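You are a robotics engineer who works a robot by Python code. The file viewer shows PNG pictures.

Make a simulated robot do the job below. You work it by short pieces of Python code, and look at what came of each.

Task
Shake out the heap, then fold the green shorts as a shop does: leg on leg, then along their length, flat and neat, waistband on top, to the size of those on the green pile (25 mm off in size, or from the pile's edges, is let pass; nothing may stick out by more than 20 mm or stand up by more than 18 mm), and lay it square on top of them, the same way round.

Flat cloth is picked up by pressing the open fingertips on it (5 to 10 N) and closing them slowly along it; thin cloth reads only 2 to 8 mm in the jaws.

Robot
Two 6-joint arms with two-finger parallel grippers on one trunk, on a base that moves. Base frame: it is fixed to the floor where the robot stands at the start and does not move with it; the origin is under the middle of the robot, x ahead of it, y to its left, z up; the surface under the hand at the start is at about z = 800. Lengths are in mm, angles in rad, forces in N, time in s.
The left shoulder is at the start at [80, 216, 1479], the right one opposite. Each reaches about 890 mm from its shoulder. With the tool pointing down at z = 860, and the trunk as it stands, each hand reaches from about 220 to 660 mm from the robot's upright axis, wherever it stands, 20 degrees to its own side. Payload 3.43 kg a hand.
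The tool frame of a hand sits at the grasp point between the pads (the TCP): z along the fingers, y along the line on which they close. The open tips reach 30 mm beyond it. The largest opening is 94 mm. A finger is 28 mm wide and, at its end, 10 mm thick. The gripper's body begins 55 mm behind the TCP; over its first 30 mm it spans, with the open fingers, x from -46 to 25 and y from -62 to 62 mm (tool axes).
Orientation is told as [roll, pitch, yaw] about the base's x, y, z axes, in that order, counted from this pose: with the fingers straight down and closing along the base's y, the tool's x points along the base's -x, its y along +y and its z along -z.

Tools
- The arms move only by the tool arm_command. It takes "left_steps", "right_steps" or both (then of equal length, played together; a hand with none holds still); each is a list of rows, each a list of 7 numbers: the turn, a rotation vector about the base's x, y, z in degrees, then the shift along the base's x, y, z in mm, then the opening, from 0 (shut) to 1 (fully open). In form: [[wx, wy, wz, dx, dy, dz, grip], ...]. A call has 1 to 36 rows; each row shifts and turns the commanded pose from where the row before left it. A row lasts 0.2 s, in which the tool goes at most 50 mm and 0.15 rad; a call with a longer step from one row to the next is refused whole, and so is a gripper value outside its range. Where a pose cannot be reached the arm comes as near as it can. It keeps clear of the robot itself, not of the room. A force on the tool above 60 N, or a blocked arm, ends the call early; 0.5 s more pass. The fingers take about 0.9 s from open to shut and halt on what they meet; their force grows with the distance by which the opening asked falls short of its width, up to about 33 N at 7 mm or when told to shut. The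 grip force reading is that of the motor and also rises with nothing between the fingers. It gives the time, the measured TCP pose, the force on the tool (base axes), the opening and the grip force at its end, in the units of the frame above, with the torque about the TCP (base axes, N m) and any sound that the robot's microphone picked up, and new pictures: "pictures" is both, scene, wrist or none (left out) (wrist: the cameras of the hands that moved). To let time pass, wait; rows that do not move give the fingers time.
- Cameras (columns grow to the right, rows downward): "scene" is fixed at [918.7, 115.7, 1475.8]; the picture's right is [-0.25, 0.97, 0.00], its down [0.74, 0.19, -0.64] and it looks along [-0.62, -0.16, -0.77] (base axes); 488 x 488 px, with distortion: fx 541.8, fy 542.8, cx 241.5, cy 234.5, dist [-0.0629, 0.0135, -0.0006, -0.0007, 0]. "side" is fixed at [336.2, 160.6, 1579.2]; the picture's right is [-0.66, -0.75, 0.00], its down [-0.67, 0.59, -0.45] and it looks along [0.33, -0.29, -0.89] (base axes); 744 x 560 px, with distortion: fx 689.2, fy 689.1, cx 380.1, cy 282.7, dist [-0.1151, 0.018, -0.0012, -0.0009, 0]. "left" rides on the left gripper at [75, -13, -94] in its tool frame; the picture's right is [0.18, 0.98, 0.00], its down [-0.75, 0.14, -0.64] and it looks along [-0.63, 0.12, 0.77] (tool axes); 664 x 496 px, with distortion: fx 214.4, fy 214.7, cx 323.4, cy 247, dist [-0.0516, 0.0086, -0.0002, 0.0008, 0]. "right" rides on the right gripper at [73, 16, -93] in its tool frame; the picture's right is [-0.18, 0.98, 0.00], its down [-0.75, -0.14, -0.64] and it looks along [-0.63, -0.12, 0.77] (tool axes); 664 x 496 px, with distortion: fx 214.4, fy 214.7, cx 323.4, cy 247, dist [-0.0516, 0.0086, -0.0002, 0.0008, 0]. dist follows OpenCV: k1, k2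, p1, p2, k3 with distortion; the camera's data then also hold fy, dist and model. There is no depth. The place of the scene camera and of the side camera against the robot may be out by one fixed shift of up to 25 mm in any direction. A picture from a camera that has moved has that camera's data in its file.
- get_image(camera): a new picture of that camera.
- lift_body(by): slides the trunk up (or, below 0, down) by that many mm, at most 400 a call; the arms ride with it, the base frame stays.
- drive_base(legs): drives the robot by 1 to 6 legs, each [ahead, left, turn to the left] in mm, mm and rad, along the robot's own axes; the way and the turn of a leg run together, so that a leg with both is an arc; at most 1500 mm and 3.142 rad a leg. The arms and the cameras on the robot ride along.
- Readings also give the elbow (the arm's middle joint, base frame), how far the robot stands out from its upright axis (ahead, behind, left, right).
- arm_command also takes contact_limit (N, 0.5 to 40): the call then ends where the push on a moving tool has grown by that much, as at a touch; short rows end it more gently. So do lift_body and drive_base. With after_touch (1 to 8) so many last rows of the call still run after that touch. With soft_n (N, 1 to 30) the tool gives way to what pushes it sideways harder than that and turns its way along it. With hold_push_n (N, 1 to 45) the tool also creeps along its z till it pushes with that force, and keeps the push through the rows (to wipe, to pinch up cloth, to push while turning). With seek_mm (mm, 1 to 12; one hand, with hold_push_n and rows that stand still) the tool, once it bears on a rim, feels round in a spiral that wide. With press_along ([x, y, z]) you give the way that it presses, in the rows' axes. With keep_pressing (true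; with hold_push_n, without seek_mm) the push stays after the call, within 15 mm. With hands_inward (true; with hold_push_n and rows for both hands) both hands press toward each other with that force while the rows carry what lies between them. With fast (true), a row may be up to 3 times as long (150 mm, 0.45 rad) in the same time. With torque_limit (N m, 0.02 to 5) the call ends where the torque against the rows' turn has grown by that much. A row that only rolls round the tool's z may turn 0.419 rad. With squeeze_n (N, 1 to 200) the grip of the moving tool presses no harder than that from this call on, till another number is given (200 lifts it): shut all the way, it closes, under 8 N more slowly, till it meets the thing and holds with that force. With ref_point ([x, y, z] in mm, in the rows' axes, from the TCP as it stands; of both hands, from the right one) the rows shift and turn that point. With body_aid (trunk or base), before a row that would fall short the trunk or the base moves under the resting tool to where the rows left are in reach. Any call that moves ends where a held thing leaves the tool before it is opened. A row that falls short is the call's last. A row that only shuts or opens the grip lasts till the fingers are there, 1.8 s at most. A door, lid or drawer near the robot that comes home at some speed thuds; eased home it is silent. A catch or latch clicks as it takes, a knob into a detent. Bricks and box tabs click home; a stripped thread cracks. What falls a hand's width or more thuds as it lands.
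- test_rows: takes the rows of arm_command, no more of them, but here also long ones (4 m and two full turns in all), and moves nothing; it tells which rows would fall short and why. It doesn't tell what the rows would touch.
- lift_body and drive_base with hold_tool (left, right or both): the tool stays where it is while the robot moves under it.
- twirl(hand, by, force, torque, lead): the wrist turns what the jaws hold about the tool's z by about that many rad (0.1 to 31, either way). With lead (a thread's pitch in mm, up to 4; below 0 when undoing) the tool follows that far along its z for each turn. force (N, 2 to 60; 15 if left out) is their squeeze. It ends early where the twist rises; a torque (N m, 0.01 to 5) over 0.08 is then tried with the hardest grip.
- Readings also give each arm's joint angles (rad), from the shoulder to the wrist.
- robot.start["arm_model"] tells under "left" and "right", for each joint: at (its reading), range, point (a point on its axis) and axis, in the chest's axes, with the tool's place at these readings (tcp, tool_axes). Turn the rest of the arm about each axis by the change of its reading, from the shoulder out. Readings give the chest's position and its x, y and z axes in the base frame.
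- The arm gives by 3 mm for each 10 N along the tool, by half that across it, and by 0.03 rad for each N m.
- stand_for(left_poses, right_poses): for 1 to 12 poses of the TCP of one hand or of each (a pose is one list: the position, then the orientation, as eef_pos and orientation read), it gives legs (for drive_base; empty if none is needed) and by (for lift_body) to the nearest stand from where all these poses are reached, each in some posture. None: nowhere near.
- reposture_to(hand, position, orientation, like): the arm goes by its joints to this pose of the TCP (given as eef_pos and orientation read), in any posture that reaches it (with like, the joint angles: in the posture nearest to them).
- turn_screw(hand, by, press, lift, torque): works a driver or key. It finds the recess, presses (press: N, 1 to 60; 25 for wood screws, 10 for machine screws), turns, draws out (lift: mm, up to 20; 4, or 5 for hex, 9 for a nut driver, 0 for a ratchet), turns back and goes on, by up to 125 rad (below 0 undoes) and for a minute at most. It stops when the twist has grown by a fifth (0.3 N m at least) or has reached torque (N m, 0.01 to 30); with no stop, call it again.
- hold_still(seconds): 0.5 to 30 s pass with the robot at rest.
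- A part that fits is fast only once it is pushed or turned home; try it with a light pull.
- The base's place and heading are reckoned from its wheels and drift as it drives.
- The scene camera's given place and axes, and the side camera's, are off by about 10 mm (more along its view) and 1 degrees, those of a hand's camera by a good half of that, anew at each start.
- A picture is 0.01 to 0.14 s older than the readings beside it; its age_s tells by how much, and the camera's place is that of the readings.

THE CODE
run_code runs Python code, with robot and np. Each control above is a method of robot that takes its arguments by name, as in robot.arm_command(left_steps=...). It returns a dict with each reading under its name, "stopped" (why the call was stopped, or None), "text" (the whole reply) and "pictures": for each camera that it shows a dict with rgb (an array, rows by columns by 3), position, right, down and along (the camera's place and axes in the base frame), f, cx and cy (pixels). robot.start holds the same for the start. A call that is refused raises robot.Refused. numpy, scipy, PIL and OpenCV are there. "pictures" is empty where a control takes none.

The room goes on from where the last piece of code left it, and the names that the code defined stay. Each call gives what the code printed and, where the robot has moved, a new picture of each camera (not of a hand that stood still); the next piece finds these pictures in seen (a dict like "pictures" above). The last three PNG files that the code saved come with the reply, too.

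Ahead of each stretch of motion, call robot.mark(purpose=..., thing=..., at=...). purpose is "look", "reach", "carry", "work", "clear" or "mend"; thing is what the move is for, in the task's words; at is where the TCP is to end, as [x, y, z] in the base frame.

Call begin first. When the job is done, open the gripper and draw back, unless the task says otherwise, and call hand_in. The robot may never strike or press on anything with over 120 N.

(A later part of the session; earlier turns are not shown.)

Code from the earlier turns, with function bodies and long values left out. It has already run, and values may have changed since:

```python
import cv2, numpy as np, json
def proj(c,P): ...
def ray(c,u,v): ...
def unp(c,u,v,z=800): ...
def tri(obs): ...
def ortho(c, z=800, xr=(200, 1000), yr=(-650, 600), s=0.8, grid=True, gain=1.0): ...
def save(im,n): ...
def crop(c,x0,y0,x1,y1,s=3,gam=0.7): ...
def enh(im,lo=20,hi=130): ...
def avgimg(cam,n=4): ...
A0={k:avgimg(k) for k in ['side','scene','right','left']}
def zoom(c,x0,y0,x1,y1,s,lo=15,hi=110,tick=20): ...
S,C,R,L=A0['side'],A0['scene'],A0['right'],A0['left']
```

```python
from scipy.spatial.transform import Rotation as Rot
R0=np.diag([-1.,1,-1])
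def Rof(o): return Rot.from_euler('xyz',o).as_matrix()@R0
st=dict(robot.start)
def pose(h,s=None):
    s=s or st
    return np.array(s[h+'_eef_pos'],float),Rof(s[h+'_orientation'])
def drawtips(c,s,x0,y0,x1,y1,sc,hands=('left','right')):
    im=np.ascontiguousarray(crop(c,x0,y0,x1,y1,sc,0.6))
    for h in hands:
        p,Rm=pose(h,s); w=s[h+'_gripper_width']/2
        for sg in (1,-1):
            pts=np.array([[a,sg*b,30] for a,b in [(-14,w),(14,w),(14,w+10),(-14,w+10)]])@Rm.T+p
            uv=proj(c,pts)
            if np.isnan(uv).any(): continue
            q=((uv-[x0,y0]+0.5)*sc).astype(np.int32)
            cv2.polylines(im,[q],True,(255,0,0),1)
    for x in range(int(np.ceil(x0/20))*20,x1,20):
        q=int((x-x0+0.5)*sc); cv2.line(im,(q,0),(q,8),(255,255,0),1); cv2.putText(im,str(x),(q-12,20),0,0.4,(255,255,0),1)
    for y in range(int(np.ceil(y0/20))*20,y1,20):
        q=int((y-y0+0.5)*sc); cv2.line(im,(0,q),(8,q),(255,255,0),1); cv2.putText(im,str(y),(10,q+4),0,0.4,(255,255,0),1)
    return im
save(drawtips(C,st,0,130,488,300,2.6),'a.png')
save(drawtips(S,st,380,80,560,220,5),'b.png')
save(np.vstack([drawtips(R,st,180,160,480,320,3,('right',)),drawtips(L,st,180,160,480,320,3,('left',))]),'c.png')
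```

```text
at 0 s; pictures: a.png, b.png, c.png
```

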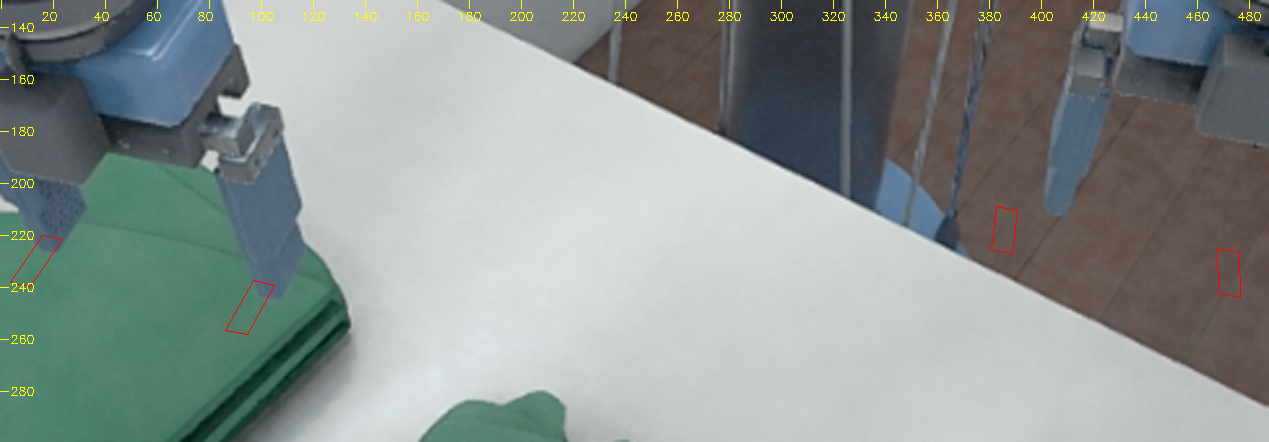

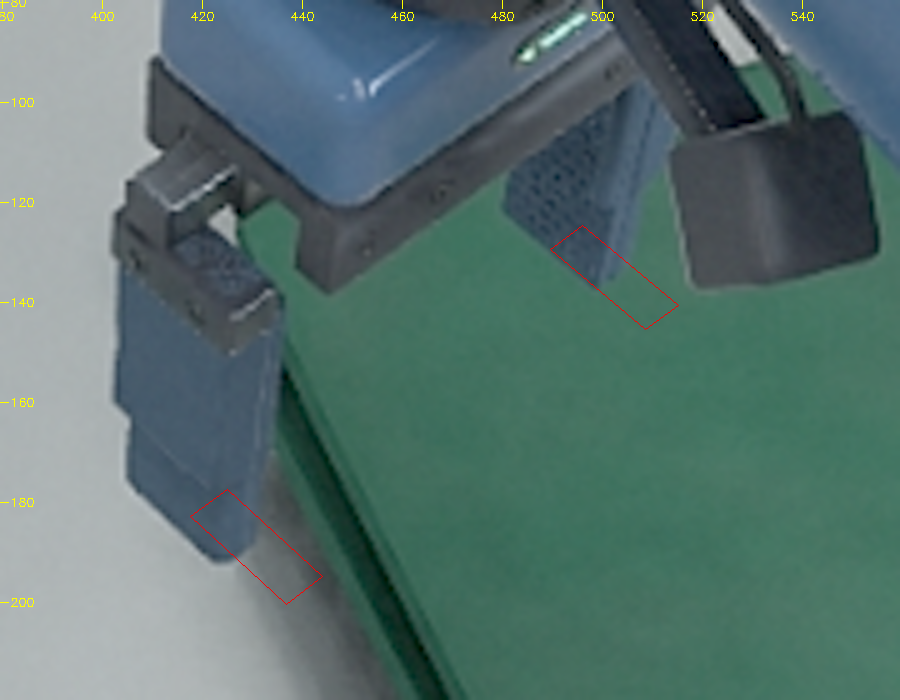

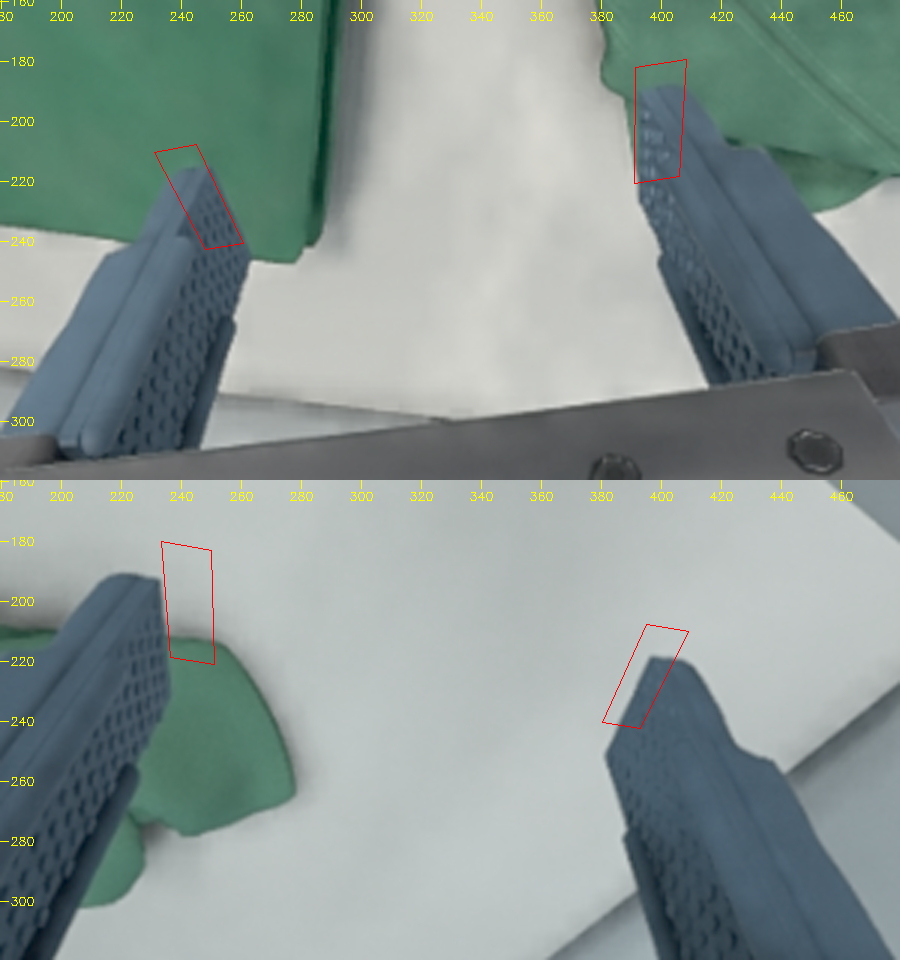

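```python
from scipy.optimize import least_squares
CAMS=['side','scene','right','left']
corr={k:np.zeros(6) for k in CAMS}
def cc(c,name,x=None):
    x=corr[name] if x is None else x
    M=np.stack([c['right'],c['down'],c['along']],1)
    U,_,Vt=np.linalg.svd(M); M=U@Vt
    M2=M@Rot.from_rotvec(x[3:]).as_matrix()
    d=dict(c); d['position']=c['position']+M@x[:3]; d['right'],d['down'],d['along']=M2.T
    return d
def tp(h,q,s=None):
    p,Rm=pose(h,s); return p+Rm@np.array(q,float)
KN=[] # name, cam, uv, P, sigma px
w=47
for nm,c,h,q,uv in [('right',R,'right',(14,-w,30),(249.5,215)),('right',R,'right',(-14,-w,30),(262.5,246)),('right',R,'right',(14,w,30),(393,189)),('right',R,'right',(-14,w,30),(392.5,224)),
  ('left',L,'left',(14,-w,30),(233,192)),('left',L,'left',(-14,-w,30),(236,231)),('left',L,'left',(14,w,30),(397,218)),('left',L,'left',(-14,w,30),(381.5,250)),
  ('side',S,'right',(14,-w,30),(499,137)),('side',S,'right',(-14,-w,30),(480.5,121)),('side',S,'right',(14,w+9,30),(423,192.5)),('side',S,'right',(-14,w+9,30),(405,175.5)),
  ('scene',C,'right',(-14,w+9,30),(108,244.5)),('scene',C,'right',(-14,w,30),(100,243.5)),('scene',C,'right',(-14,-w,30),(22,226.5)),('scene',C,'right',(14,-w,30),(33,209)),
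  ('scene',C,'left',(-14,-w-9,30),(403,211)),('scene',C,'left',(-14,-w,30),(410.5,212.5))]:
    KN.append((nm,c,uv,tp(h,q,robot.start),2.0 if nm in('left','right') else 1.2))
TIE=[[('right',R,(297,37)),('side',S,(512,298)),('scene',C,(128,241))],
     [('right',R,(116,80)),('side',S,(628,207))],
     [('right',R,(390,115)),('side',S,(409,292))],
     [('side',S,(277,204)),('scene',C,(128,481))],
     [('right',R,(384,77)),('side',S,(425,322)),('left',L,(62,177))],
     [('right',R,(465,50)),('side',S,(371,380)),('left',L,(136,174))],
     ]
def edgepts(c,p0,p1,n=8,half=6):
    g=c['rgb'].astype(np.float32).mean(2); g=cv2.GaussianBlur(g,(0,0),0.8)
    p0=np.array(p0,float);p1=np.array(p1,float);d=(p1-p0)/np.linalg.norm(p1-p0);nn=np.array([-d[1],d[0]]);out=[]
    for t in np.linspace(0.03,0.97,n):
        p=p0+t*(p1-p0); ss=np.arange(-half,half+.01,.25)
        q=(p[None,None]+ss[:,None,None]*nn+np.arange(-2,3)[None,:,None]*d).astype(np.float32)
        v=cv2.remap(g,q[...,0],q[...,1],cv2.INTER_LINEAR,borderMode=cv2.BORDER_REPLICATE).mean(1)
        out.append(p+ss[np.argmax(np.abs(np.gradient(v)))]*nn)
    return out
LN=[]
for nm,c,p0,p1,e in [('left',L,(507,207),(254,2),'front'),('left',L,(507,207),(450,254),'left'),('left',L,(390,299),(335,341),'left'),('side',S,(615,515),(743,457),'front'),('scene',C,(105,98),(487,288),'front'),
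   ('side',S,(0,160),(410,45),'far'),('right',R,(22,263),(185,282),'far'),('right',R,(258,291),(320,299),'far'),('right',R,(663,203),(520,315),'left'),('left',L,(2,291),(80,313),'far')]:
    for p in edgepts(c,p0,p1,5): LN.append((nm,c,p,e))
TZ=800.
def BA(verbose=True):
    def unpack(x): return {k:x[6*i:6*i+6] for i,k in enumerate(CAMS)},x[24:29],x[29:].reshape(-1,3)
    def res(x,split=False):
        cr,tb,PT=unpack(x); r=[];r2=[];r3=[];r4=[]
        for k in CAMS:
            sp,sr=(15,0.017) if k in('side','scene') else (6,0.011)
            r+=list(cr[k][:3]/sp)+list(cr[k][3:]/sr)
        r.append((tb[4]-TZ)/TZs)
        for nm,c,uv,P,sg in KN: r2+=list((proj(cc(c,nm,cr[nm]),P)-uv)/sg)
        for P,ob in zip(PT,TIE):
            for nm,c,uv in ob: r3+=list((proj(cc(c,nm,cr[nm]),P)-uv)/1.2)
        th=tb[0];U=np.array([np.cos(th),-np.sin(th),0]);V=np.array([np.sin(th),np.cos(th),0])
        for nm,c,p,e in LN:
            c2=cc(c,nm,cr[nm]);P=unp(c2,*p,tb[4]);dist=np.linalg.norm(P-c2['position'])
            sg=dist/c['f']*1.0*dist/abs(P[2]-c2['position'][2])
            r4.append({'front':P@U-tb[1],'far':P@U-tb[2],'left':P@V-tb[3]}[e]/sg)
        if split: return r,r2,r3,r4
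        return np.array(r+r2+r3+r4)
    x0=np.concatenate([np.concatenate([corr[k] for k in CAMS]),[0.366,266,1000,680,TZ]]+[tri([(cc(c,nm),*uv) for nm,c,uv in ob])[0] for ob in TIE])
    sol=least_squares(res,x0,loss='soft_l1',x_scale='jac')
    cr,tb,PT=unpack(sol.x)
    for k in CAMS: corr[k]=cr[k].copy()
    if verbose:
        np.set_printoptions(suppress=True,precision=2,linewidth=160)
        for k in CAMS: print(k,cr[k][:3],np.degrees(cr[k][3:]))
        print('table',np.degrees(tb[0]),tb[1:]);print(PT)
        for a in res(sol.x,True)[1:]: print(np.round(a,1))
    return tb
TZs=5
tb=BA()
```

```text
side [14.86  1.71 19.77] [-0.24 -0.03 -0.37]
scene [-15.04  10.45  19.19] [-0.5  -0.46  0.29]
right [-3.1  -2.13 -3.45] [0.6  0.51 0.18]
left [ 3.86 -8.69 14.94] [-0.13 -0.08  0.51]
table 20.910797855135925 [260.06 973.52 671.04 798.94]
[[ 483.79 -192.06  840.18]
 [ 475.7  -399.83  834.38]
 [ 566.98 -104.15  848.43]
 [ 787.56  -75.82  801.98]
 [ 533.27 -102.94  823.94]
 [ 522.76  -10.38  812.98]]
[-0.1 -0.4  0.7  0.1 -0.3  0.2 -0.4  1.2 -0.  -0.5  0.4  0.6  0.  -0.7 -0.3  0.8  0.1  0.6 -0.7  0.1  1.5  0.4  0.3 -0.5 -0.3  0.5 -0.1 -0.1  0.   0.3  1.1
 -0.3 -0.  -0.1  0.2 -0.1]
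[-0.1 -0.1 -0.4  0.2 -0.3 -0.1  0.2 -0.1  0.2 -0.2 -0.4 -1.3 -1.2 -0.7 -0.2  0.2 -0.2 -0.1  0.8  0.2  0.3 -1.1  0.2 -1.5 -0.1 -0.2  0.   0.1  0.   0.3]
[ 0.  -0.  -0.  -0.1 -0.1  0.  -0.  -0.1  0.1 -0.   0.1  0.  -0.  -0.   0.   0.1  0.1 -0.   0.1  0.   0.1 -0.2 -0.  -0.1  0.1  0.1  0.1  0.1  0.  -0.1  0.
  0.1 -0.1 -0.2  0.2 -0.4 -0.4  0.1  0.1  0.2 -0.  -0.1 -0.  -0.1 -0.  -0.2 -0.1 -0.1 -0.1 -0. ]
at 0 s; pictures: none, as the robot has not moved
```

```python
TH=np.radians(20.9)
U=np.array([np.cos(TH),-np.sin(TH),0]);V=np.array([np.sin(TH),np.cos(TH),0]);Z=np.array([0,0,1.])
TM=np.stack([U,V,Z],1)
def W(u,v,z): return TM@np.array([u,v,z],float)
def T(p): return TM.T@np.asarray(p,float)
def orthoT(c,z=800,ur=(220,1000),vr=(-400,700),s=1.0,mode='rgb',lo=15,hi=120,step=100,ga=0.25):
    us=ur[1]-(np.arange(int((ur[1]-ur[0])*s))+.0)/s; vs=vr[1]-(np.arange(int((vr[1]-vr[0])*s))+.0)/s
    A,B=np.meshgrid(us,vs,indexing='ij')
    Pw=np.stack([A,B,np.full_like(A,z)],-1)@TM.T
    d=Pw-c['position']; r2=((d@c['right'])**2+(d@c['down'])**2)/(d@c['along'])**2
    uv=proj(c,Pw); uv[r2>(6 if c['f']<300 else 1)]=-10; uv=np.nan_to_num(uv,nan=-10).astype(np.float32)
    im=cv2.remap(c['rgb'],uv[...,0],uv[...,1],cv2.INTER_CUBIC)
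    if mode=='enh': g=enh(im,lo,hi); im=np.stack([g]*3,-1)
    elif mode=='raw': return im
    else: im=((im/255.)**0.75*255).astype(np.uint8)
    im=np.ascontiguousarray(im); ov=im.copy()
    for x in range(int(np.ceil(ur[0]/step))*step,int(ur[1])+1,step):
        r=int((ur[1]-x)*s); cv2.line(ov,(0,r),(im.shape[1],r),(255,200,0),1)
        for i in (im,ov): cv2.putText(i,str(x),(2,r-2),0,0.42,(255,30,30),1)
    for y in range(int(np.ceil(vr[0]/step))*step,int(vr[1])+1,step):
        q=int((vr[1]-y)*s); cv2.line(ov,(q,0),(q,im.shape[0]),(255,200,0),1)
        for i in (im,ov): cv2.putText(i,str(y),(q+2,12),0,0.42,(255,30,30),1)
    return cv2.addWeighted(im,1-ga,ov,ga,0)
Sc,Cc,Rc,Lc=cc(S,'side'),cc(C,'scene'),cc(R,'right'),cc(L,'left')
save(orthoT(Rc,840,(430,850),(-320,60),2.2,'enh',step=50),'a.png')
save(orthoT(Sc,840,(430,850),(-320,60),2.2,'enh',5,90,step=50),'b.png')
save(orthoT(Sc,815,(400,850),(50,480),2.2,'enh',5,100,step=50),'c.png')
print([T(unp(Rc,*p,840)).round()[:2].tolist() for p in [(297,37),(278,246),(121,226),(59,91),(116,80),(88,0)]])
# arm model
AM=robot.start['arm_model']
def fk(h,q,chest=None,Rch=None):
    m=AM[h]; Rr=np.eye(3); t=np.zeros(3); pts=[]
    for i in range(7):
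        p=np.array(m['point'][i]); pts.append(Rr@p+t)
        a=np.array(m['axis'][i])
        if np.linalg.norm(a)<.5: continue
        Ri=Rot.from_rotvec(a/np.linalg.norm(a)*(q[i]-m['at'][i])).as_matrix()
        t=t+Rr@(p-Ri@p); Rr=Rr@Ri
    p=Rr@np.array(m['tcp'])+t; Rt=Rr@np.array(m['tool_axes']).T
    if chest is not None:
        return Rch@p+chest,Rch@Rt,[Rch@x+chest for x in pts]
    return p,Rt,pts
def chest_of(s=None):
    s=s or st
    return np.array(s['chest position'],float),np.array(s['chest axes'],float).T
print(fk('right',st['right_joint angles'],*chest_of())[:2])
```

```text
[[521.0, -7.0], [792.0, -10.0], [794.0, -272.0], [607.0, -269.0], [586.0, -200.0], [527.0, -201.0]]
(array([ 596.07, -188.73, 1034.14]), array([[-1., -0., -0.],
       [-0.,  1.,  0.],
       [ 0.,  0., -1.]]))
at 0 s; pictures: a.png, b.png, c.png
```

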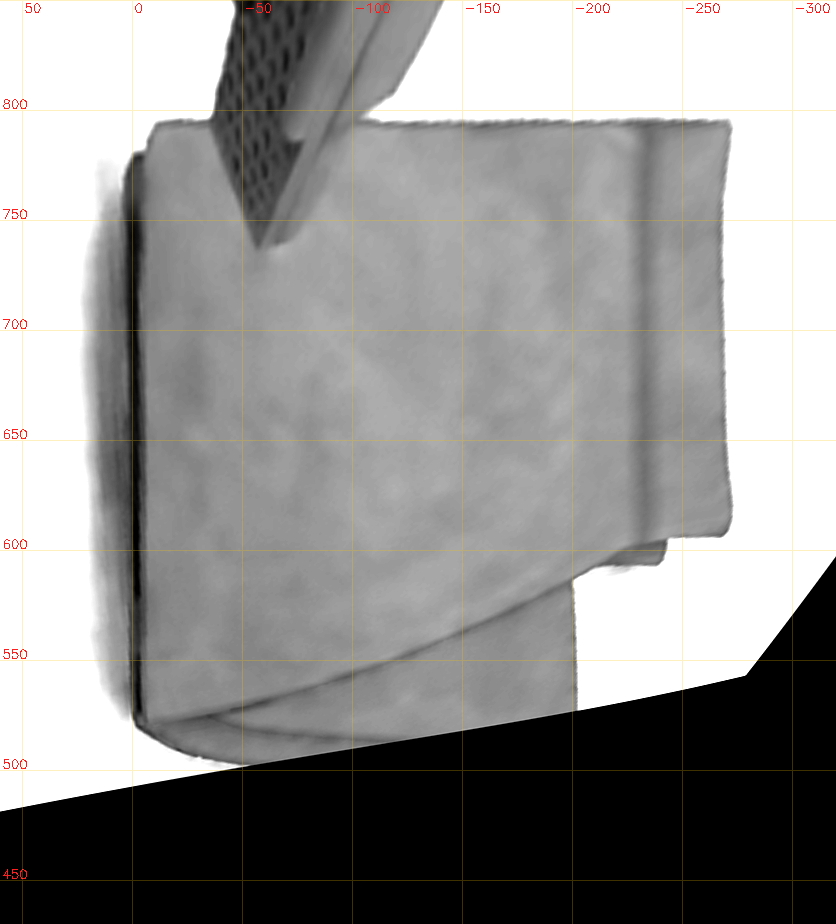

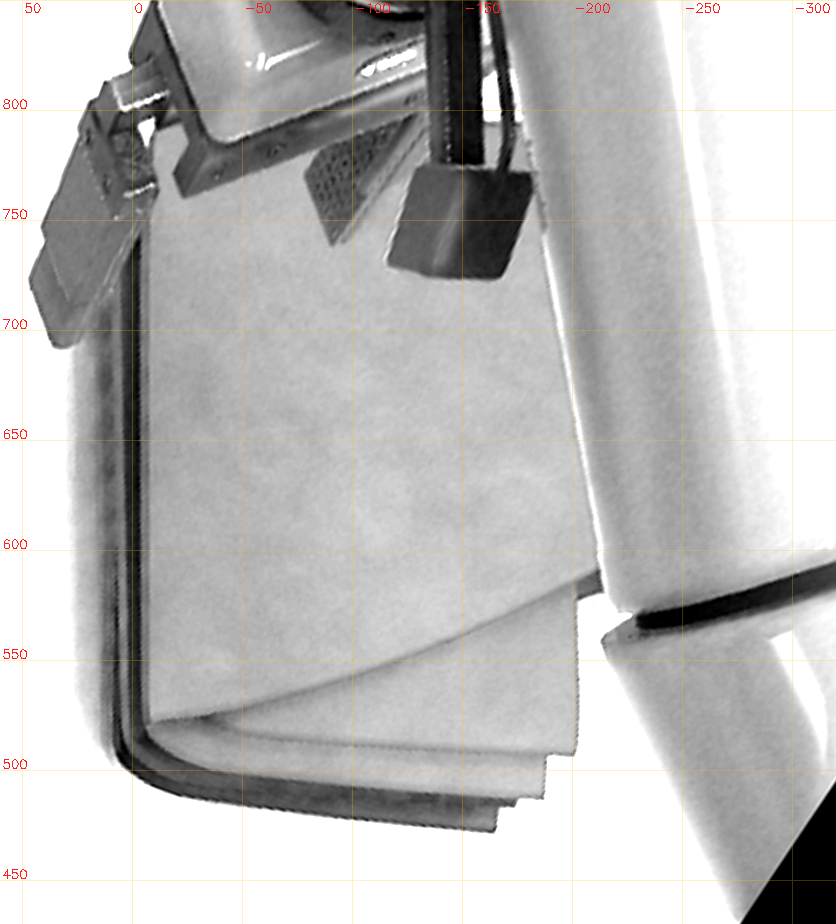

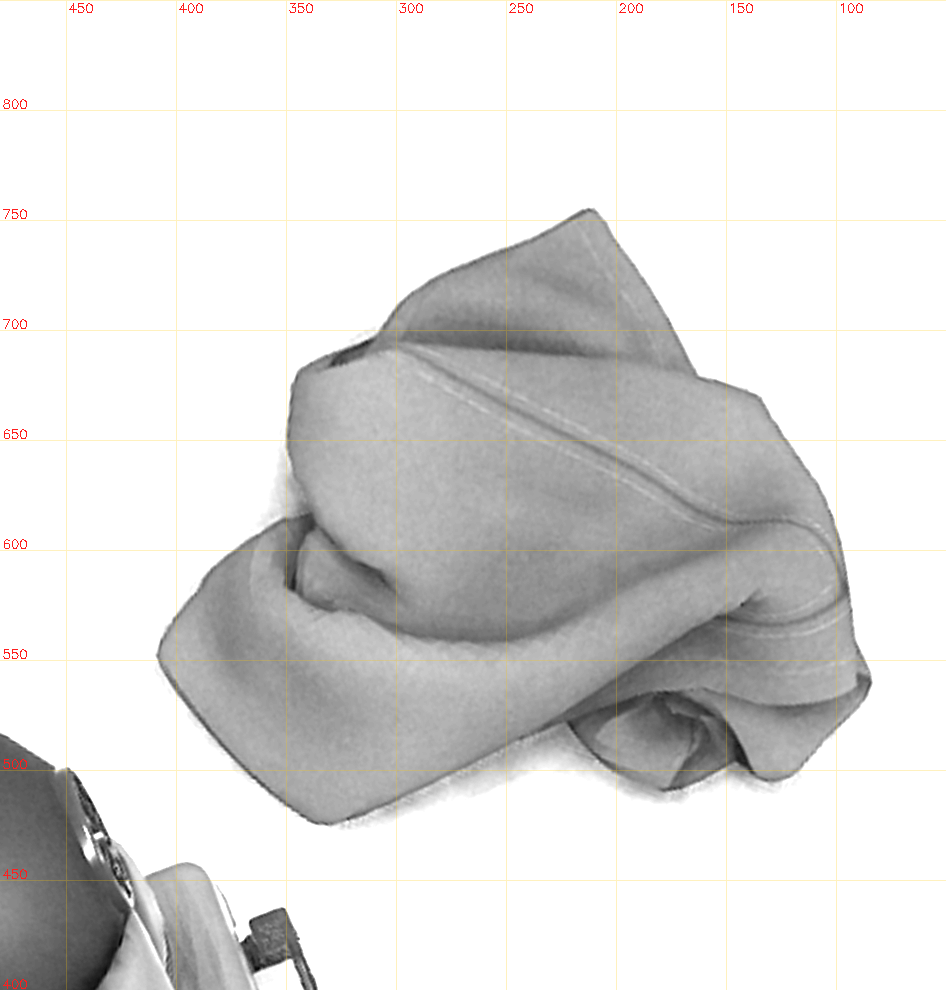

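```python
from scipy.spatial.transform import Slerp
from scipy.interpolate import CubicSpline, PchipInterpolator
grip={'left':1.0,'right':1.0}
PIC={}
def upd(r):
    global st
    for k,v in r.items():
        if k not in('pictures','text'): st[k]=v
    for k,v in r.get('pictures',{}).items(): PIC[k]=v
    return r
def show(r=None):
    if r is not None and r.get('stopped'): print('STOPPED',r['stopped'])
    for h in('left','right'):
        print(h,'W',np.round(st[h+'_eef_pos'],1),'T',T(st[h+'_eef_pos']).round(1),'o',np.round(st[h+'_orientation'],3),'F',st[h+'_force'],'w',st[h+'_gripper_width'],'gf',st[h+'_grasp_force'],'q',np.round(st[h+'_joint angles'],2))
    print('base',st['robot x, y, heading'],'chest',st['chest position'],'t',st['clock'])
def mkpath(h,wps,n,ease=True,start=None):
    """wps: list of (t in (0,1], pos, Rm or None, grip or None); returns n poses"""
    p0,Rm0=start if start is not None else pose(h)
    ts=[0]+[w[0] for w in wps]; ps=[p0];Rs=[Rm0];gs=[grip[h]]
    for w in wps:
        ps.append(ps[-1] if w[1] is None else np.array(w[1],float)); Rs.append(Rs[-1] if w[2] is None else w[2]); gs.append(gs[-1] if len(w)<4 or w[3] is None else w[3])
    s=np.arange(1,n+1)/n
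    if ease: s=0.45*s+0.55*(0.5-0.5*np.cos(np.pi*s))
    s=np.clip(s,0,1)
    P=PchipInterpolator(ts,np.array(ps))(s); RR=Slerp(ts,Rot.from_matrix(np.array(Rs)))(s).as_matrix(); G=np.interp(s,ts,gs)
    return [(P[i],RR[i],G[i]) for i in range(n)]
def torows(h,path,start=None):
    p,Rm=start if start is not None else pose(h); rows=[]
    for P,RR,g in path:
        rows.append([*np.degrees(Rot.from_matrix(RR@Rm.T).as_rotvec()),*(P-p),float(np.clip(g,0,1))]); p,Rm=P,RR
    return [[float(x) for x in r] for r in rows]
def okrows(rows,vm,wm): 
    a=np.array(rows); return np.linalg.norm(a[:,3:6],axis=1).max()<=vm and np.radians(np.linalg.norm(a[:,:3],axis=1)).max()<=wm
def plan(left=None,right=None,vm=46,wm=0.14,nmin=2,ease=True):
    for n in range(nmin,110):
        d={h:torows(h,mkpath(h,w,n,ease)) for h,w in(('left',left),('right',right)) if w}
        if all(okrows(r,vm,wm) for r in d.values()): return d
    raise Exception('too long')
def run(d,pictures='none',**kw):
    n=len(next(iter(d.values())))
    for i in range(0,n,36):
        r=upd(robot.arm_command(**{h+'_steps':v[i:i+36] for h,v in d.items()},pictures=pictures if i+36>=n else 'none',**kw))
        for h,v in d.items(): grip[h]=v[i:i+36][-1][6]
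        if r.get('stopped'): break
    show(r); return r
def test(d):
    r=robot.test_rows(**{h+'_steps':v[:36] for h,v in d.items()}); print(r['text'] if isinstance(r,dict) else r)
def Ry(yaw,tilt=0,tdir=0):
    """tool down with yaw (deg, base), then leaned so that the fingers point toward heading tdir by tilt"""
    a=np.radians(tdir); ax=np.array([np.sin(a),-np.cos(a),0])
    return Rot.from_rotvec(ax*np.radians(tilt)).as_matrix()@Rot.from_euler('z',yaw,degrees=True).as_matrix()@R0
def cam(name,n=3):
    L_=[robot.get_image(camera=name) for i in range(n)]
    L_=[l['pictures'][name] if 'pictures' in l else l for l in L_]
    c=dict(L_[-1]); c['rgb']=np.mean([l['rgb'].astype(np.float32) for l in L_],0).round().astype(np.uint8)
    c2=cc(c,name); c2['raw']=c; c2['name']=name; return c2
print(Ry(0,30,0)[:,2])
robot.mark(purpose='reach',thing='waistband of the green shorts in the heap',at=[495,75,905])
d=plan(left=[(1,[495,75,905],Ry(0))]); print(len(d['left']))
r=run(d)
L1=cam('left')
save(zoom(L1,130,140,470,330,3.4,15,130),'a.png')
```

```text
[ 0.5   0.   -0.87]
6
left W [495.3  74.6 905.3] T [436.1 246.4 905.3] o [0. 0. 0.] F [-0.7, 1.2, 0.8] w 93.9 gf 0.0 q [-0.33  0.23  0.    1.38 -0.   -1.61  0.33]
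right W [ 597.  -188.8 1033.8] T [ 625.1   36.6 1033.8] o [0. 0. 0.] F [0.2, -0.3, 0.8] w 93.9 gf 0.0 q [-0.05  0.49  0.    1.39  0.   -1.88  0.05]
base [0.4, 3.7, 0.003] chest [0.5, -0.3, 1478.4] t 1.7
at 2 s; pictures: scene, left, side, a.png
```

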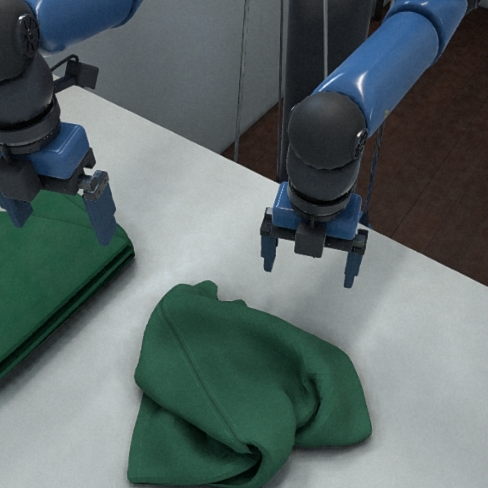

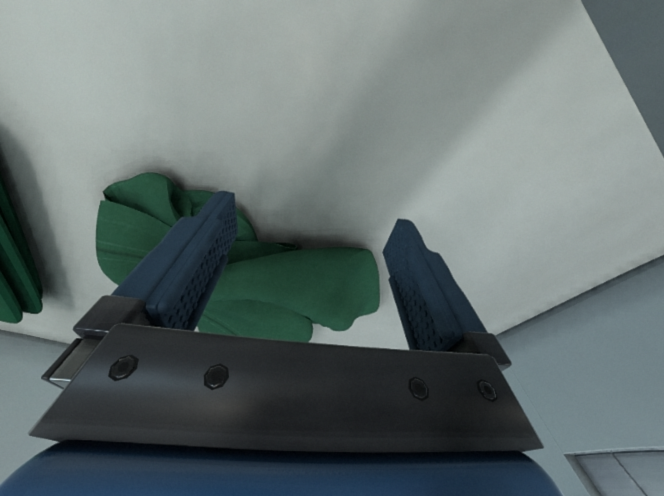

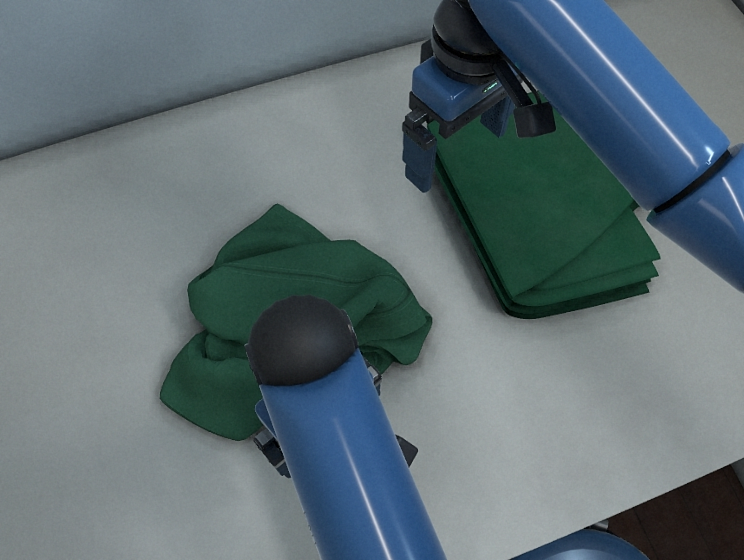

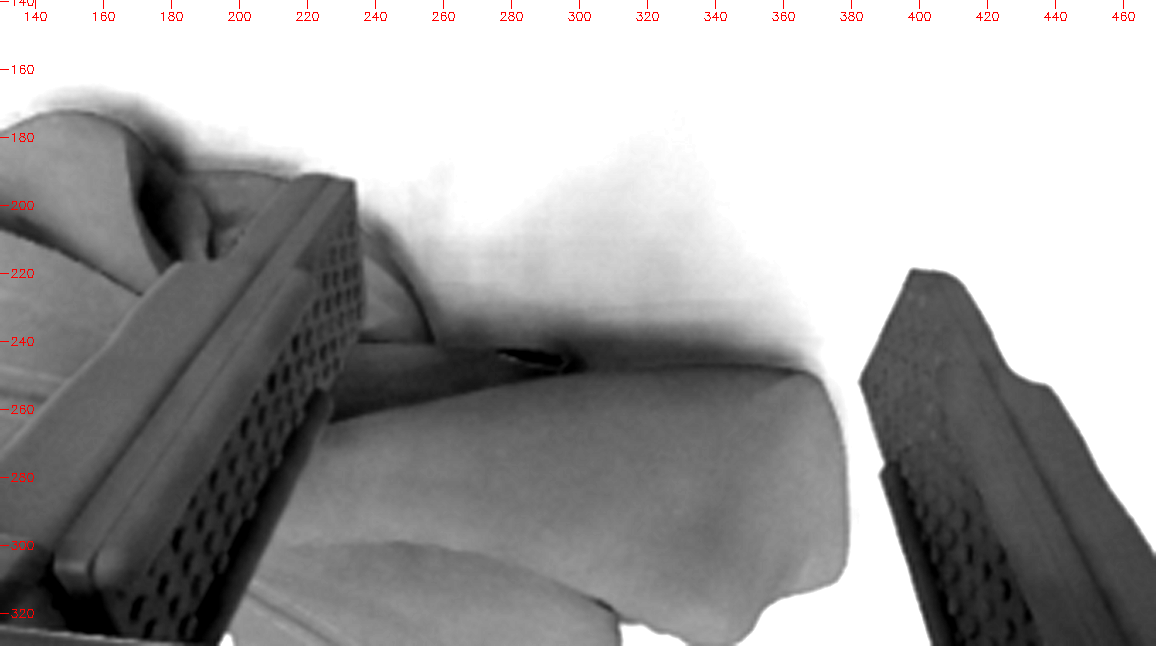

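```python
L1=cam('left',6)
save(zoom(L1,225,215,385,285,7,5,80,10),'a.png')
for p in [(297,246),(276,243),(257,240),(368,249),(330,247)]:
    print(p,[T(unp(L1,*p,z)).round().tolist() for z in (802,815,830)])
C1=cam('scene');S1=cam('side')
save(drawtips(C1,st,230,200,400,320,6),'b.png')
print(tri([(L1,368,249),(Sc,243,440),(Rc,584,70)]))
save(orthoT(L1,810,(400,650),(80,420),3,'enh',5,100,step=50),'c.png')
```

```text
(297, 246) [[515.0, 266.0, 802.0], [505.0, 262.0, 815.0], [493.0, 258.0, 830.0]]
(276, 243) [[523.0, 245.0, 802.0], [512.0, 242.0, 815.0], [499.0, 240.0, 830.0]]
(257, 240) [[529.0, 225.0, 802.0], [518.0, 224.0, 815.0], [505.0, 223.0, 830.0]]
(368, 249) [[479.0, 336.0, 802.0], [471.0, 327.0, 815.0], [462.0, 317.0, 830.0]]
(330, 247) [[498.0, 298.0, 802.0], [489.0, 292.0, 815.0], [478.0, 285.0, 830.0]]
(array([564.06, 141.38, 807.62]), [np.float64(1.1737532269821571), np.float64(0.44610080408081987), np.float64(1.4512242271905658)])
at 2 s; pictures: a.png, b.png, c.png
```

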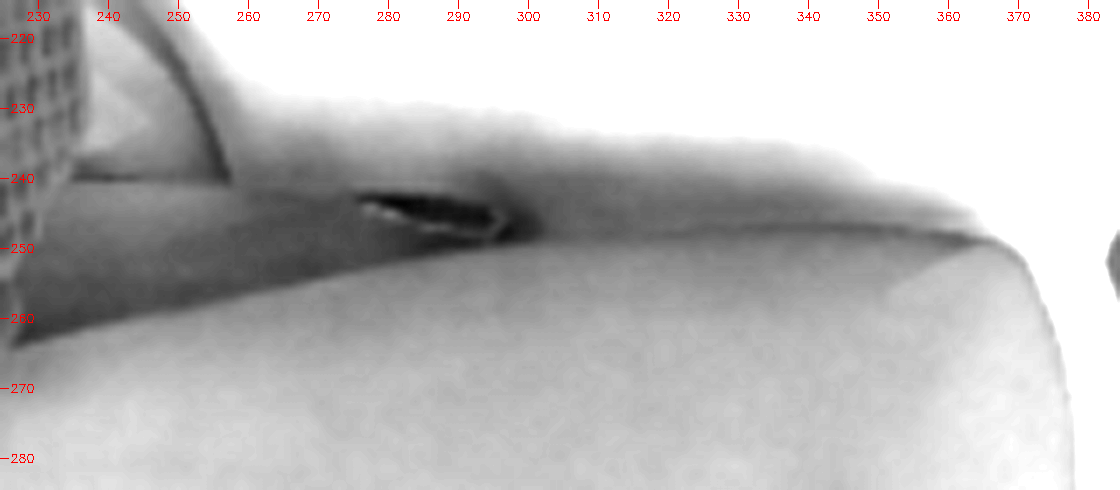

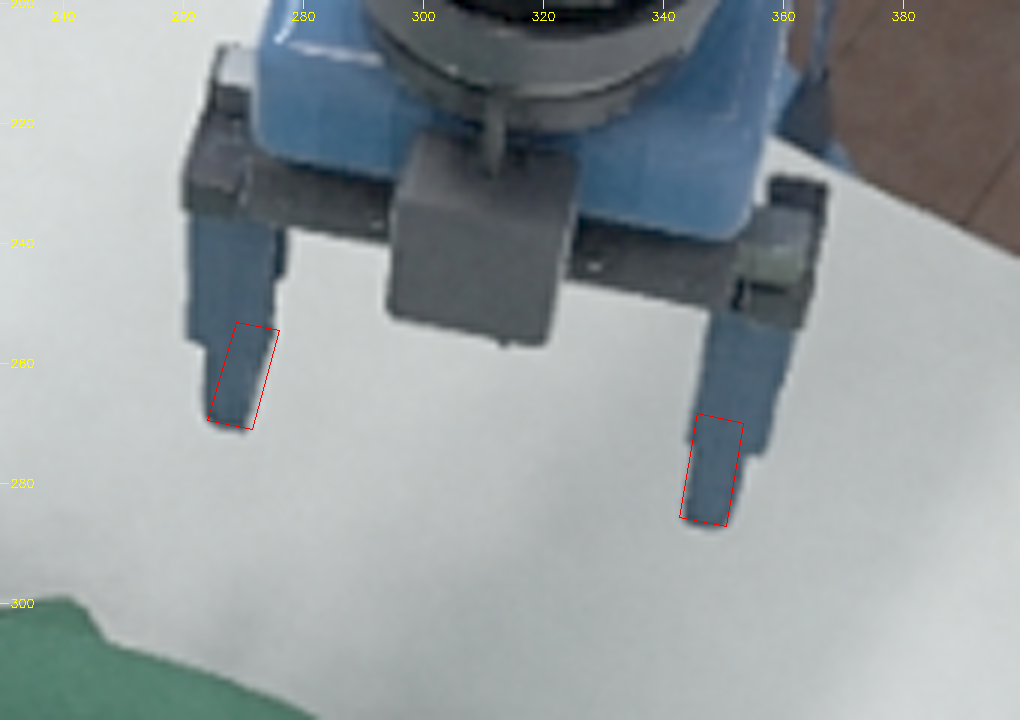

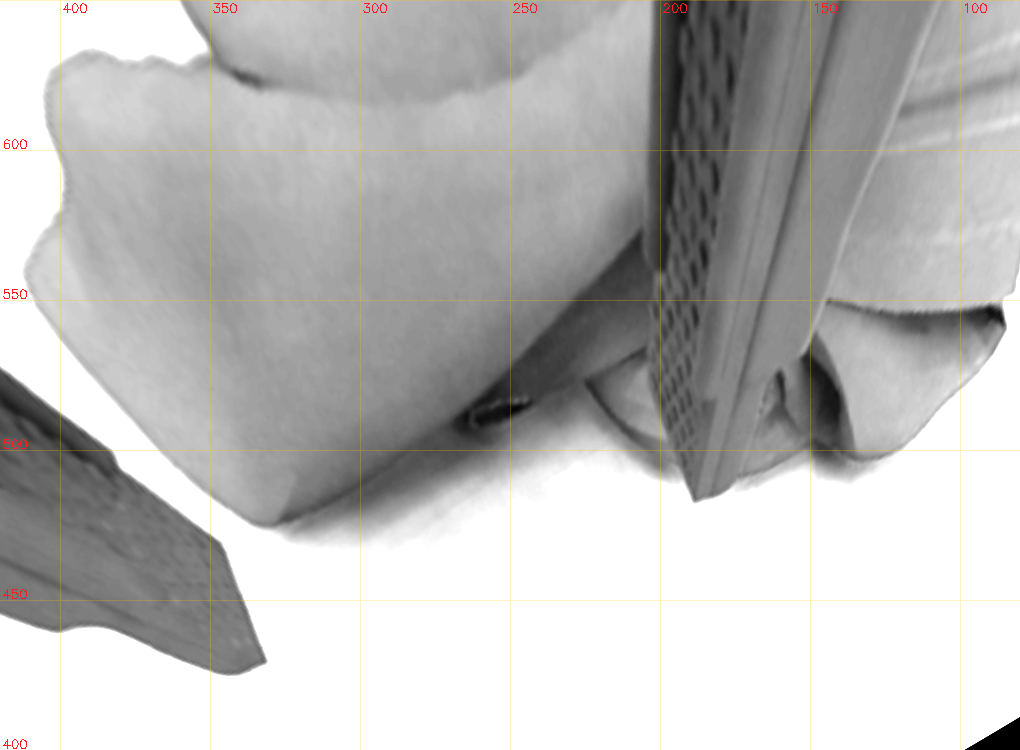

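```python
robot.mark(purpose='reach',thing='left corner of the waistband of the green shorts',at=[578,48,836])
d=plan(left=[(0.6,[505,56,875],Ry(-60),0.75),(1,[518,48,846],Ry(-90,3,0),0.64)]); print(len(d['left']))
test(d)
r=run(d)
L2=cam('left',4)
save(zoom(L2,170,90,500,340,3.2,5,110),'a.png')
```

```text
17
every row is in reach
left W [517.8  48.7 845.6] T [466.4 230.2 845.6] o [ 0.05  0.   -1.57] F [-1.3, 1.2, 0.6] w 60.1 gf 0.1 q [-0.37  0.34  0.    1.04 -0.02 -1.33 -1.19]
right W [ 596.9 -188.6 1033.9] T [ 624.9   36.7 1033.9] o [0. 0. 0.] F [0.0, 0.1, 0.2] w 93.9 gf 0.0 q [-0.05  0.49  0.    1.39  0.   -1.88  0.05]
base [0.4, 3.7, 0.003] chest [0.4, -0.0, 1478.4] t 5.7
at 6 s; pictures: scene, left, side, a.png
```

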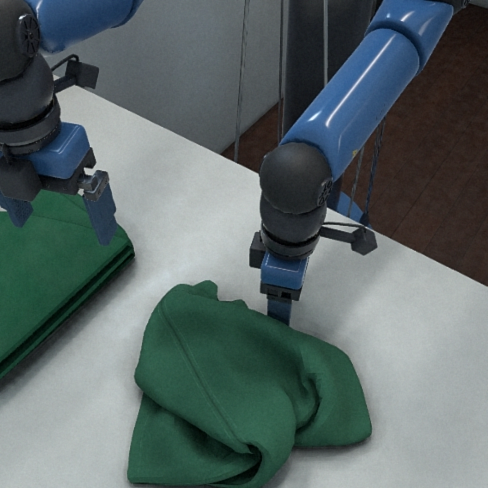

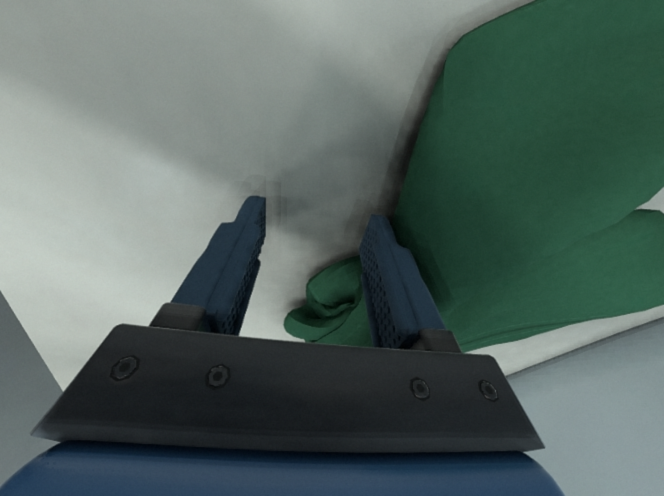

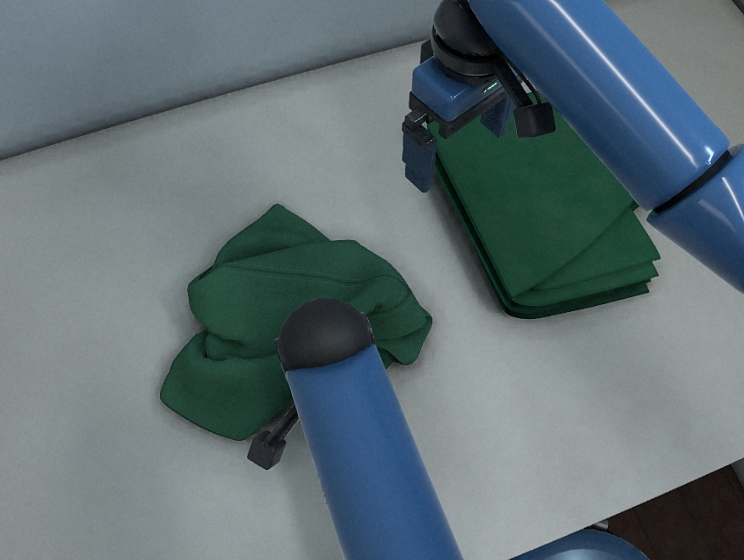

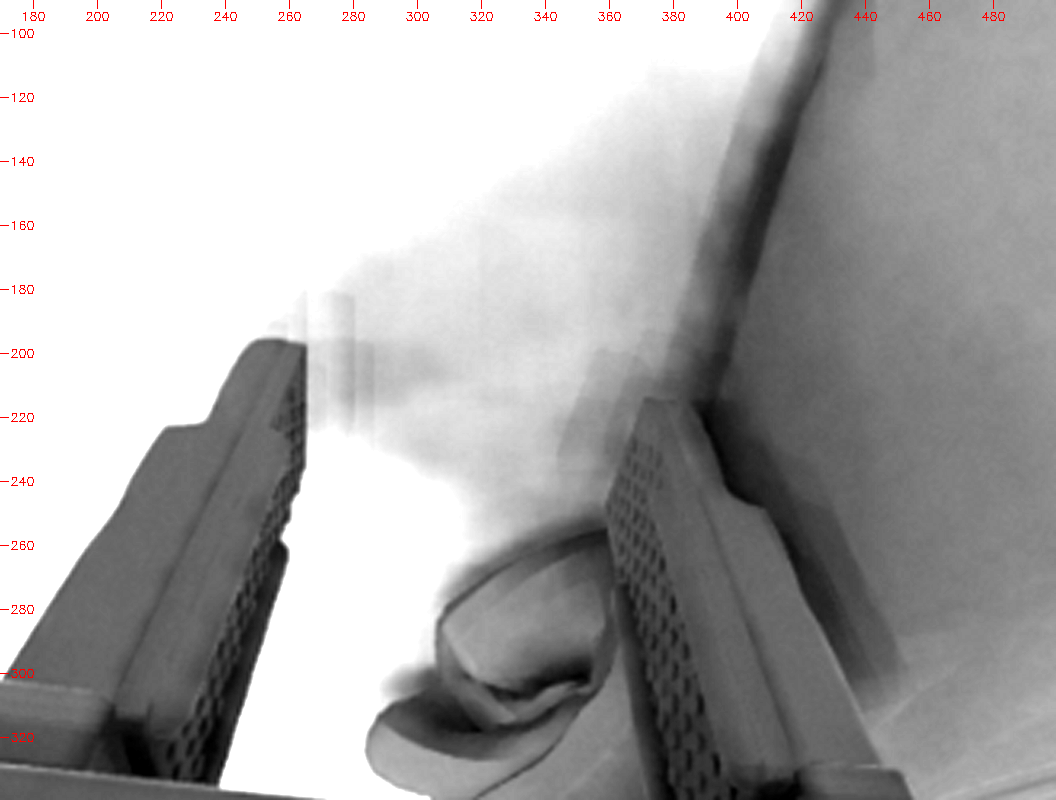

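```python
d=plan(left=[(1,[572,48,843],None,None)],vm=12)
r=run(d)
L3=cam('left',4)
save(zoom(L3,170,90,500,340,3.2,5,110),'a.png')
```

```text
left W [571.9  47.9 843.4] T [517.2 248.8 843.4] o [ 0.05  0.   -1.57] F [-3.4, 1.2, -0.3] w 59.8 gf 0.1 q [-0.34  0.56  0.    0.66 -0.02 -1.18 -1.22]
right W [ 596.8 -188.6 1033.9] T [ 624.8   36.7 1033.9] o [0. 0. 0.] F [-0.4, -0.4, 0.5] w 93.9 gf 0.0 q [-0.05  0.49  0.    1.39  0.   -1.88  0.05]
base [0.4, 3.7, 0.003] chest [0.3, -0.0, 1478.4] t 7.4
at 7 s; pictures: scene, left, side, a.png
```

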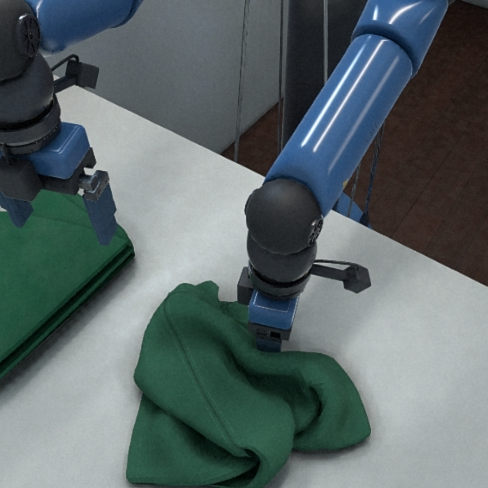

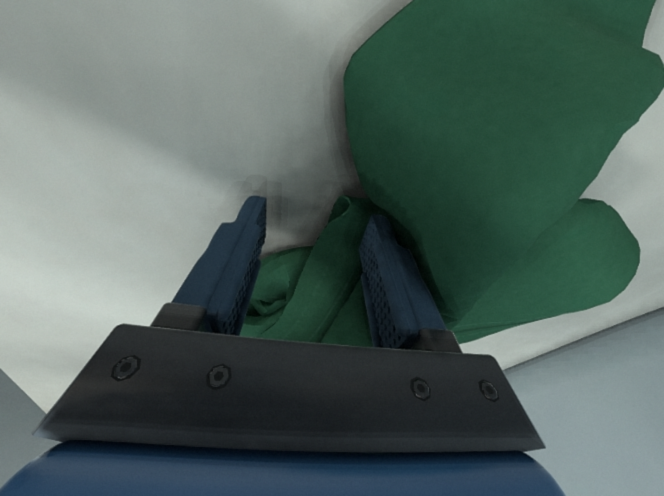

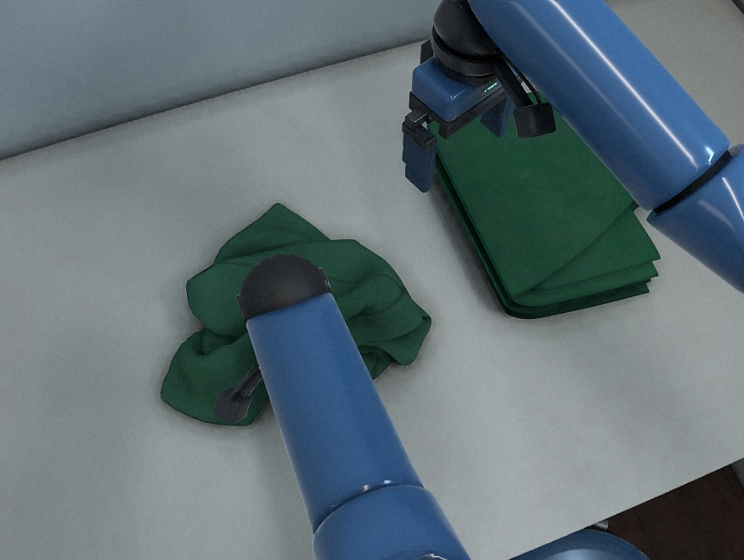

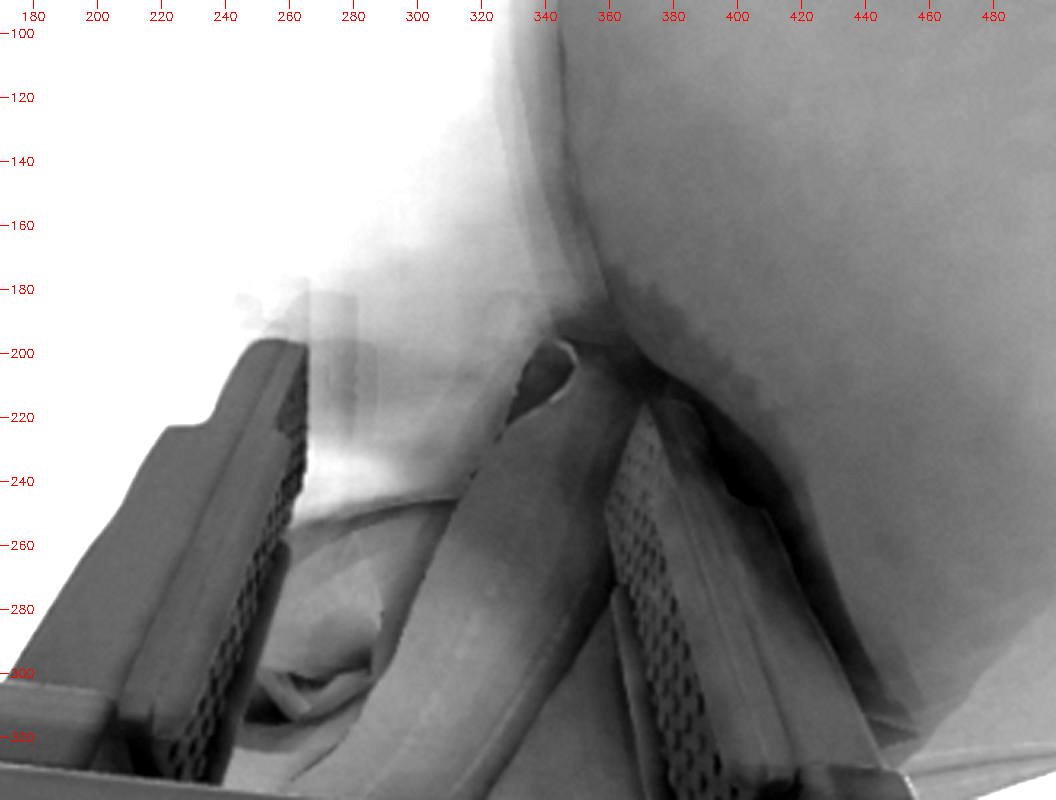

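```python
for p in [(342,196),(350,204),(329,220),(312,250),(300,275),(345,285)]:
    print(p,[unp(L3,*p,z).round().tolist() for z in (802,810,820)])
print(tp('left',(14,30,30)),tp('left',(-14,30,30)),tp('left',(14,-30,30)))
print(proj(L3,tp('left',(14,30,30))),proj(L3,tp('left',(-14,30,30))),proj(L3,tp('left',(14,-30,30))))
```

```text
(342, 196) [[587.0, 65.0, 802.0], [585.0, 69.0, 810.0], [582.0, 73.0, 820.0]]
(350, 204) [[593.0, 60.0, 802.0], [591.0, 64.0, 810.0], [588.0, 70.0, 820.0]]
(329, 220) [[582.0, 47.0, 802.0], [581.0, 52.0, 810.0], [579.0, 58.0, 820.0]]
(312, 250) [[575.0, 19.0, 802.0], [574.0, 26.0, 810.0], [573.0, 35.0, 820.0]]
(300, 275) [[569.0, -9.0, 802.0], [569.0, 0.0, 810.0], [568.0, 11.0, 820.0]]
(345, 285) [[609.0, -17.0, 802.0], [606.0, -7.0, 810.0], [601.0, 4.0, 820.0]]
[603.34  62.08 815.  ] [603.44  34.08 814.94] [543.42  61.85 811.94]
[371.14 214.62] [357.89 250.48] [266.66 198.52]
at 7 s; pictures: none, as the robot has not moved
```

```python
robot.mark(purpose='work',thing='pinch the left corner of the waistband',at=[584,49,831])
g=grip['left']
r=run({'left':[[0,0,0,6,0.5,-1,g],[0,0,0,6,0.5,-4,g]]+[[0,0,0,0,0,0,g]]*5},hold_push_n=7)
print(r['text'])
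L4=cam('left',3)
save(zoom(L4,170,90,500,340,3.2,5,110),'a.png')
```

```text
left W [584.9  48.3 835.2] T [529.2 253.8 835.2] o [ 0.06  0.   -1.57] F [-3.9, 1.8, 6.6] w 59.8 gf 0.1 q [-0.33  0.69  0.    0.38 -0.02 -1.02 -1.23]
right W [ 595.9 -188.7 1034.5] T [ 624.    36.3 1034.5] o [ 0. -0.  0.] F [-1.3, 0.1, -0.1] w 93.9 gf 0.0 q [-0.05  0.49  0.    1.39  0.   -1.88  0.05]
base [0.4, 3.7, 0.003] chest [-1.1, -0.2, 1478.5] t 8.9
clock: 8.9
left_eef_pos: [584.9, 48.3, 835.2]
left_orientation: [0.058, 0.004, -1.569]
left_force: [-3.9, 1.8, 6.6]
left_mean force: [-4.25, 1.51, 6.01]
left_ft_torque: [-0.36, -0.27, -0.21]
left_gripper_width: 59.8
left_grasp_force: 0.1
left_joint angles: [-0.328, 0.691, 0.0, 0.382, -0.024, -1.021, -1.229]
left_elbow: [326.0, 132.0, 1223.0]
right_eef_pos: [595.9, -188.7, 1034.5]
right_orientation: [0.0, -0.002, 0.0]
right_force: [-1.3, 0.1, -0.1]
right_mean force: [-0.44, -0.17, -0.17]
right_ft_torque: [0.02, -0.28, -0.07]
right_gripper_width: 93.9
right_grasp_force: 0.0
right_joint angles: [-0.052, 0.492, 0.0, 1.393, 0.0, -1.883, 0.052]
right_elbow: [283.0, -205.0, 1177.0]
left joints allow a turn about the tool's z of: [1.745, -4.189]
trunk travel left (down, up): [-810.0, 30.0]
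robot x, y, heading: [0.4, 3.7, 0.003]
stands out: [640.0, 330.0, 300.0, 300.0]
chest position: [-1.1, -0.2, 1478.5]
chest axes: [[1.0, 0.0, 0.0008], [0.0, 1.0, 0.0001], [-0.0008, -0.0001, 1.0]]
at 9 s; pictures: scene, left, side, a.png
```

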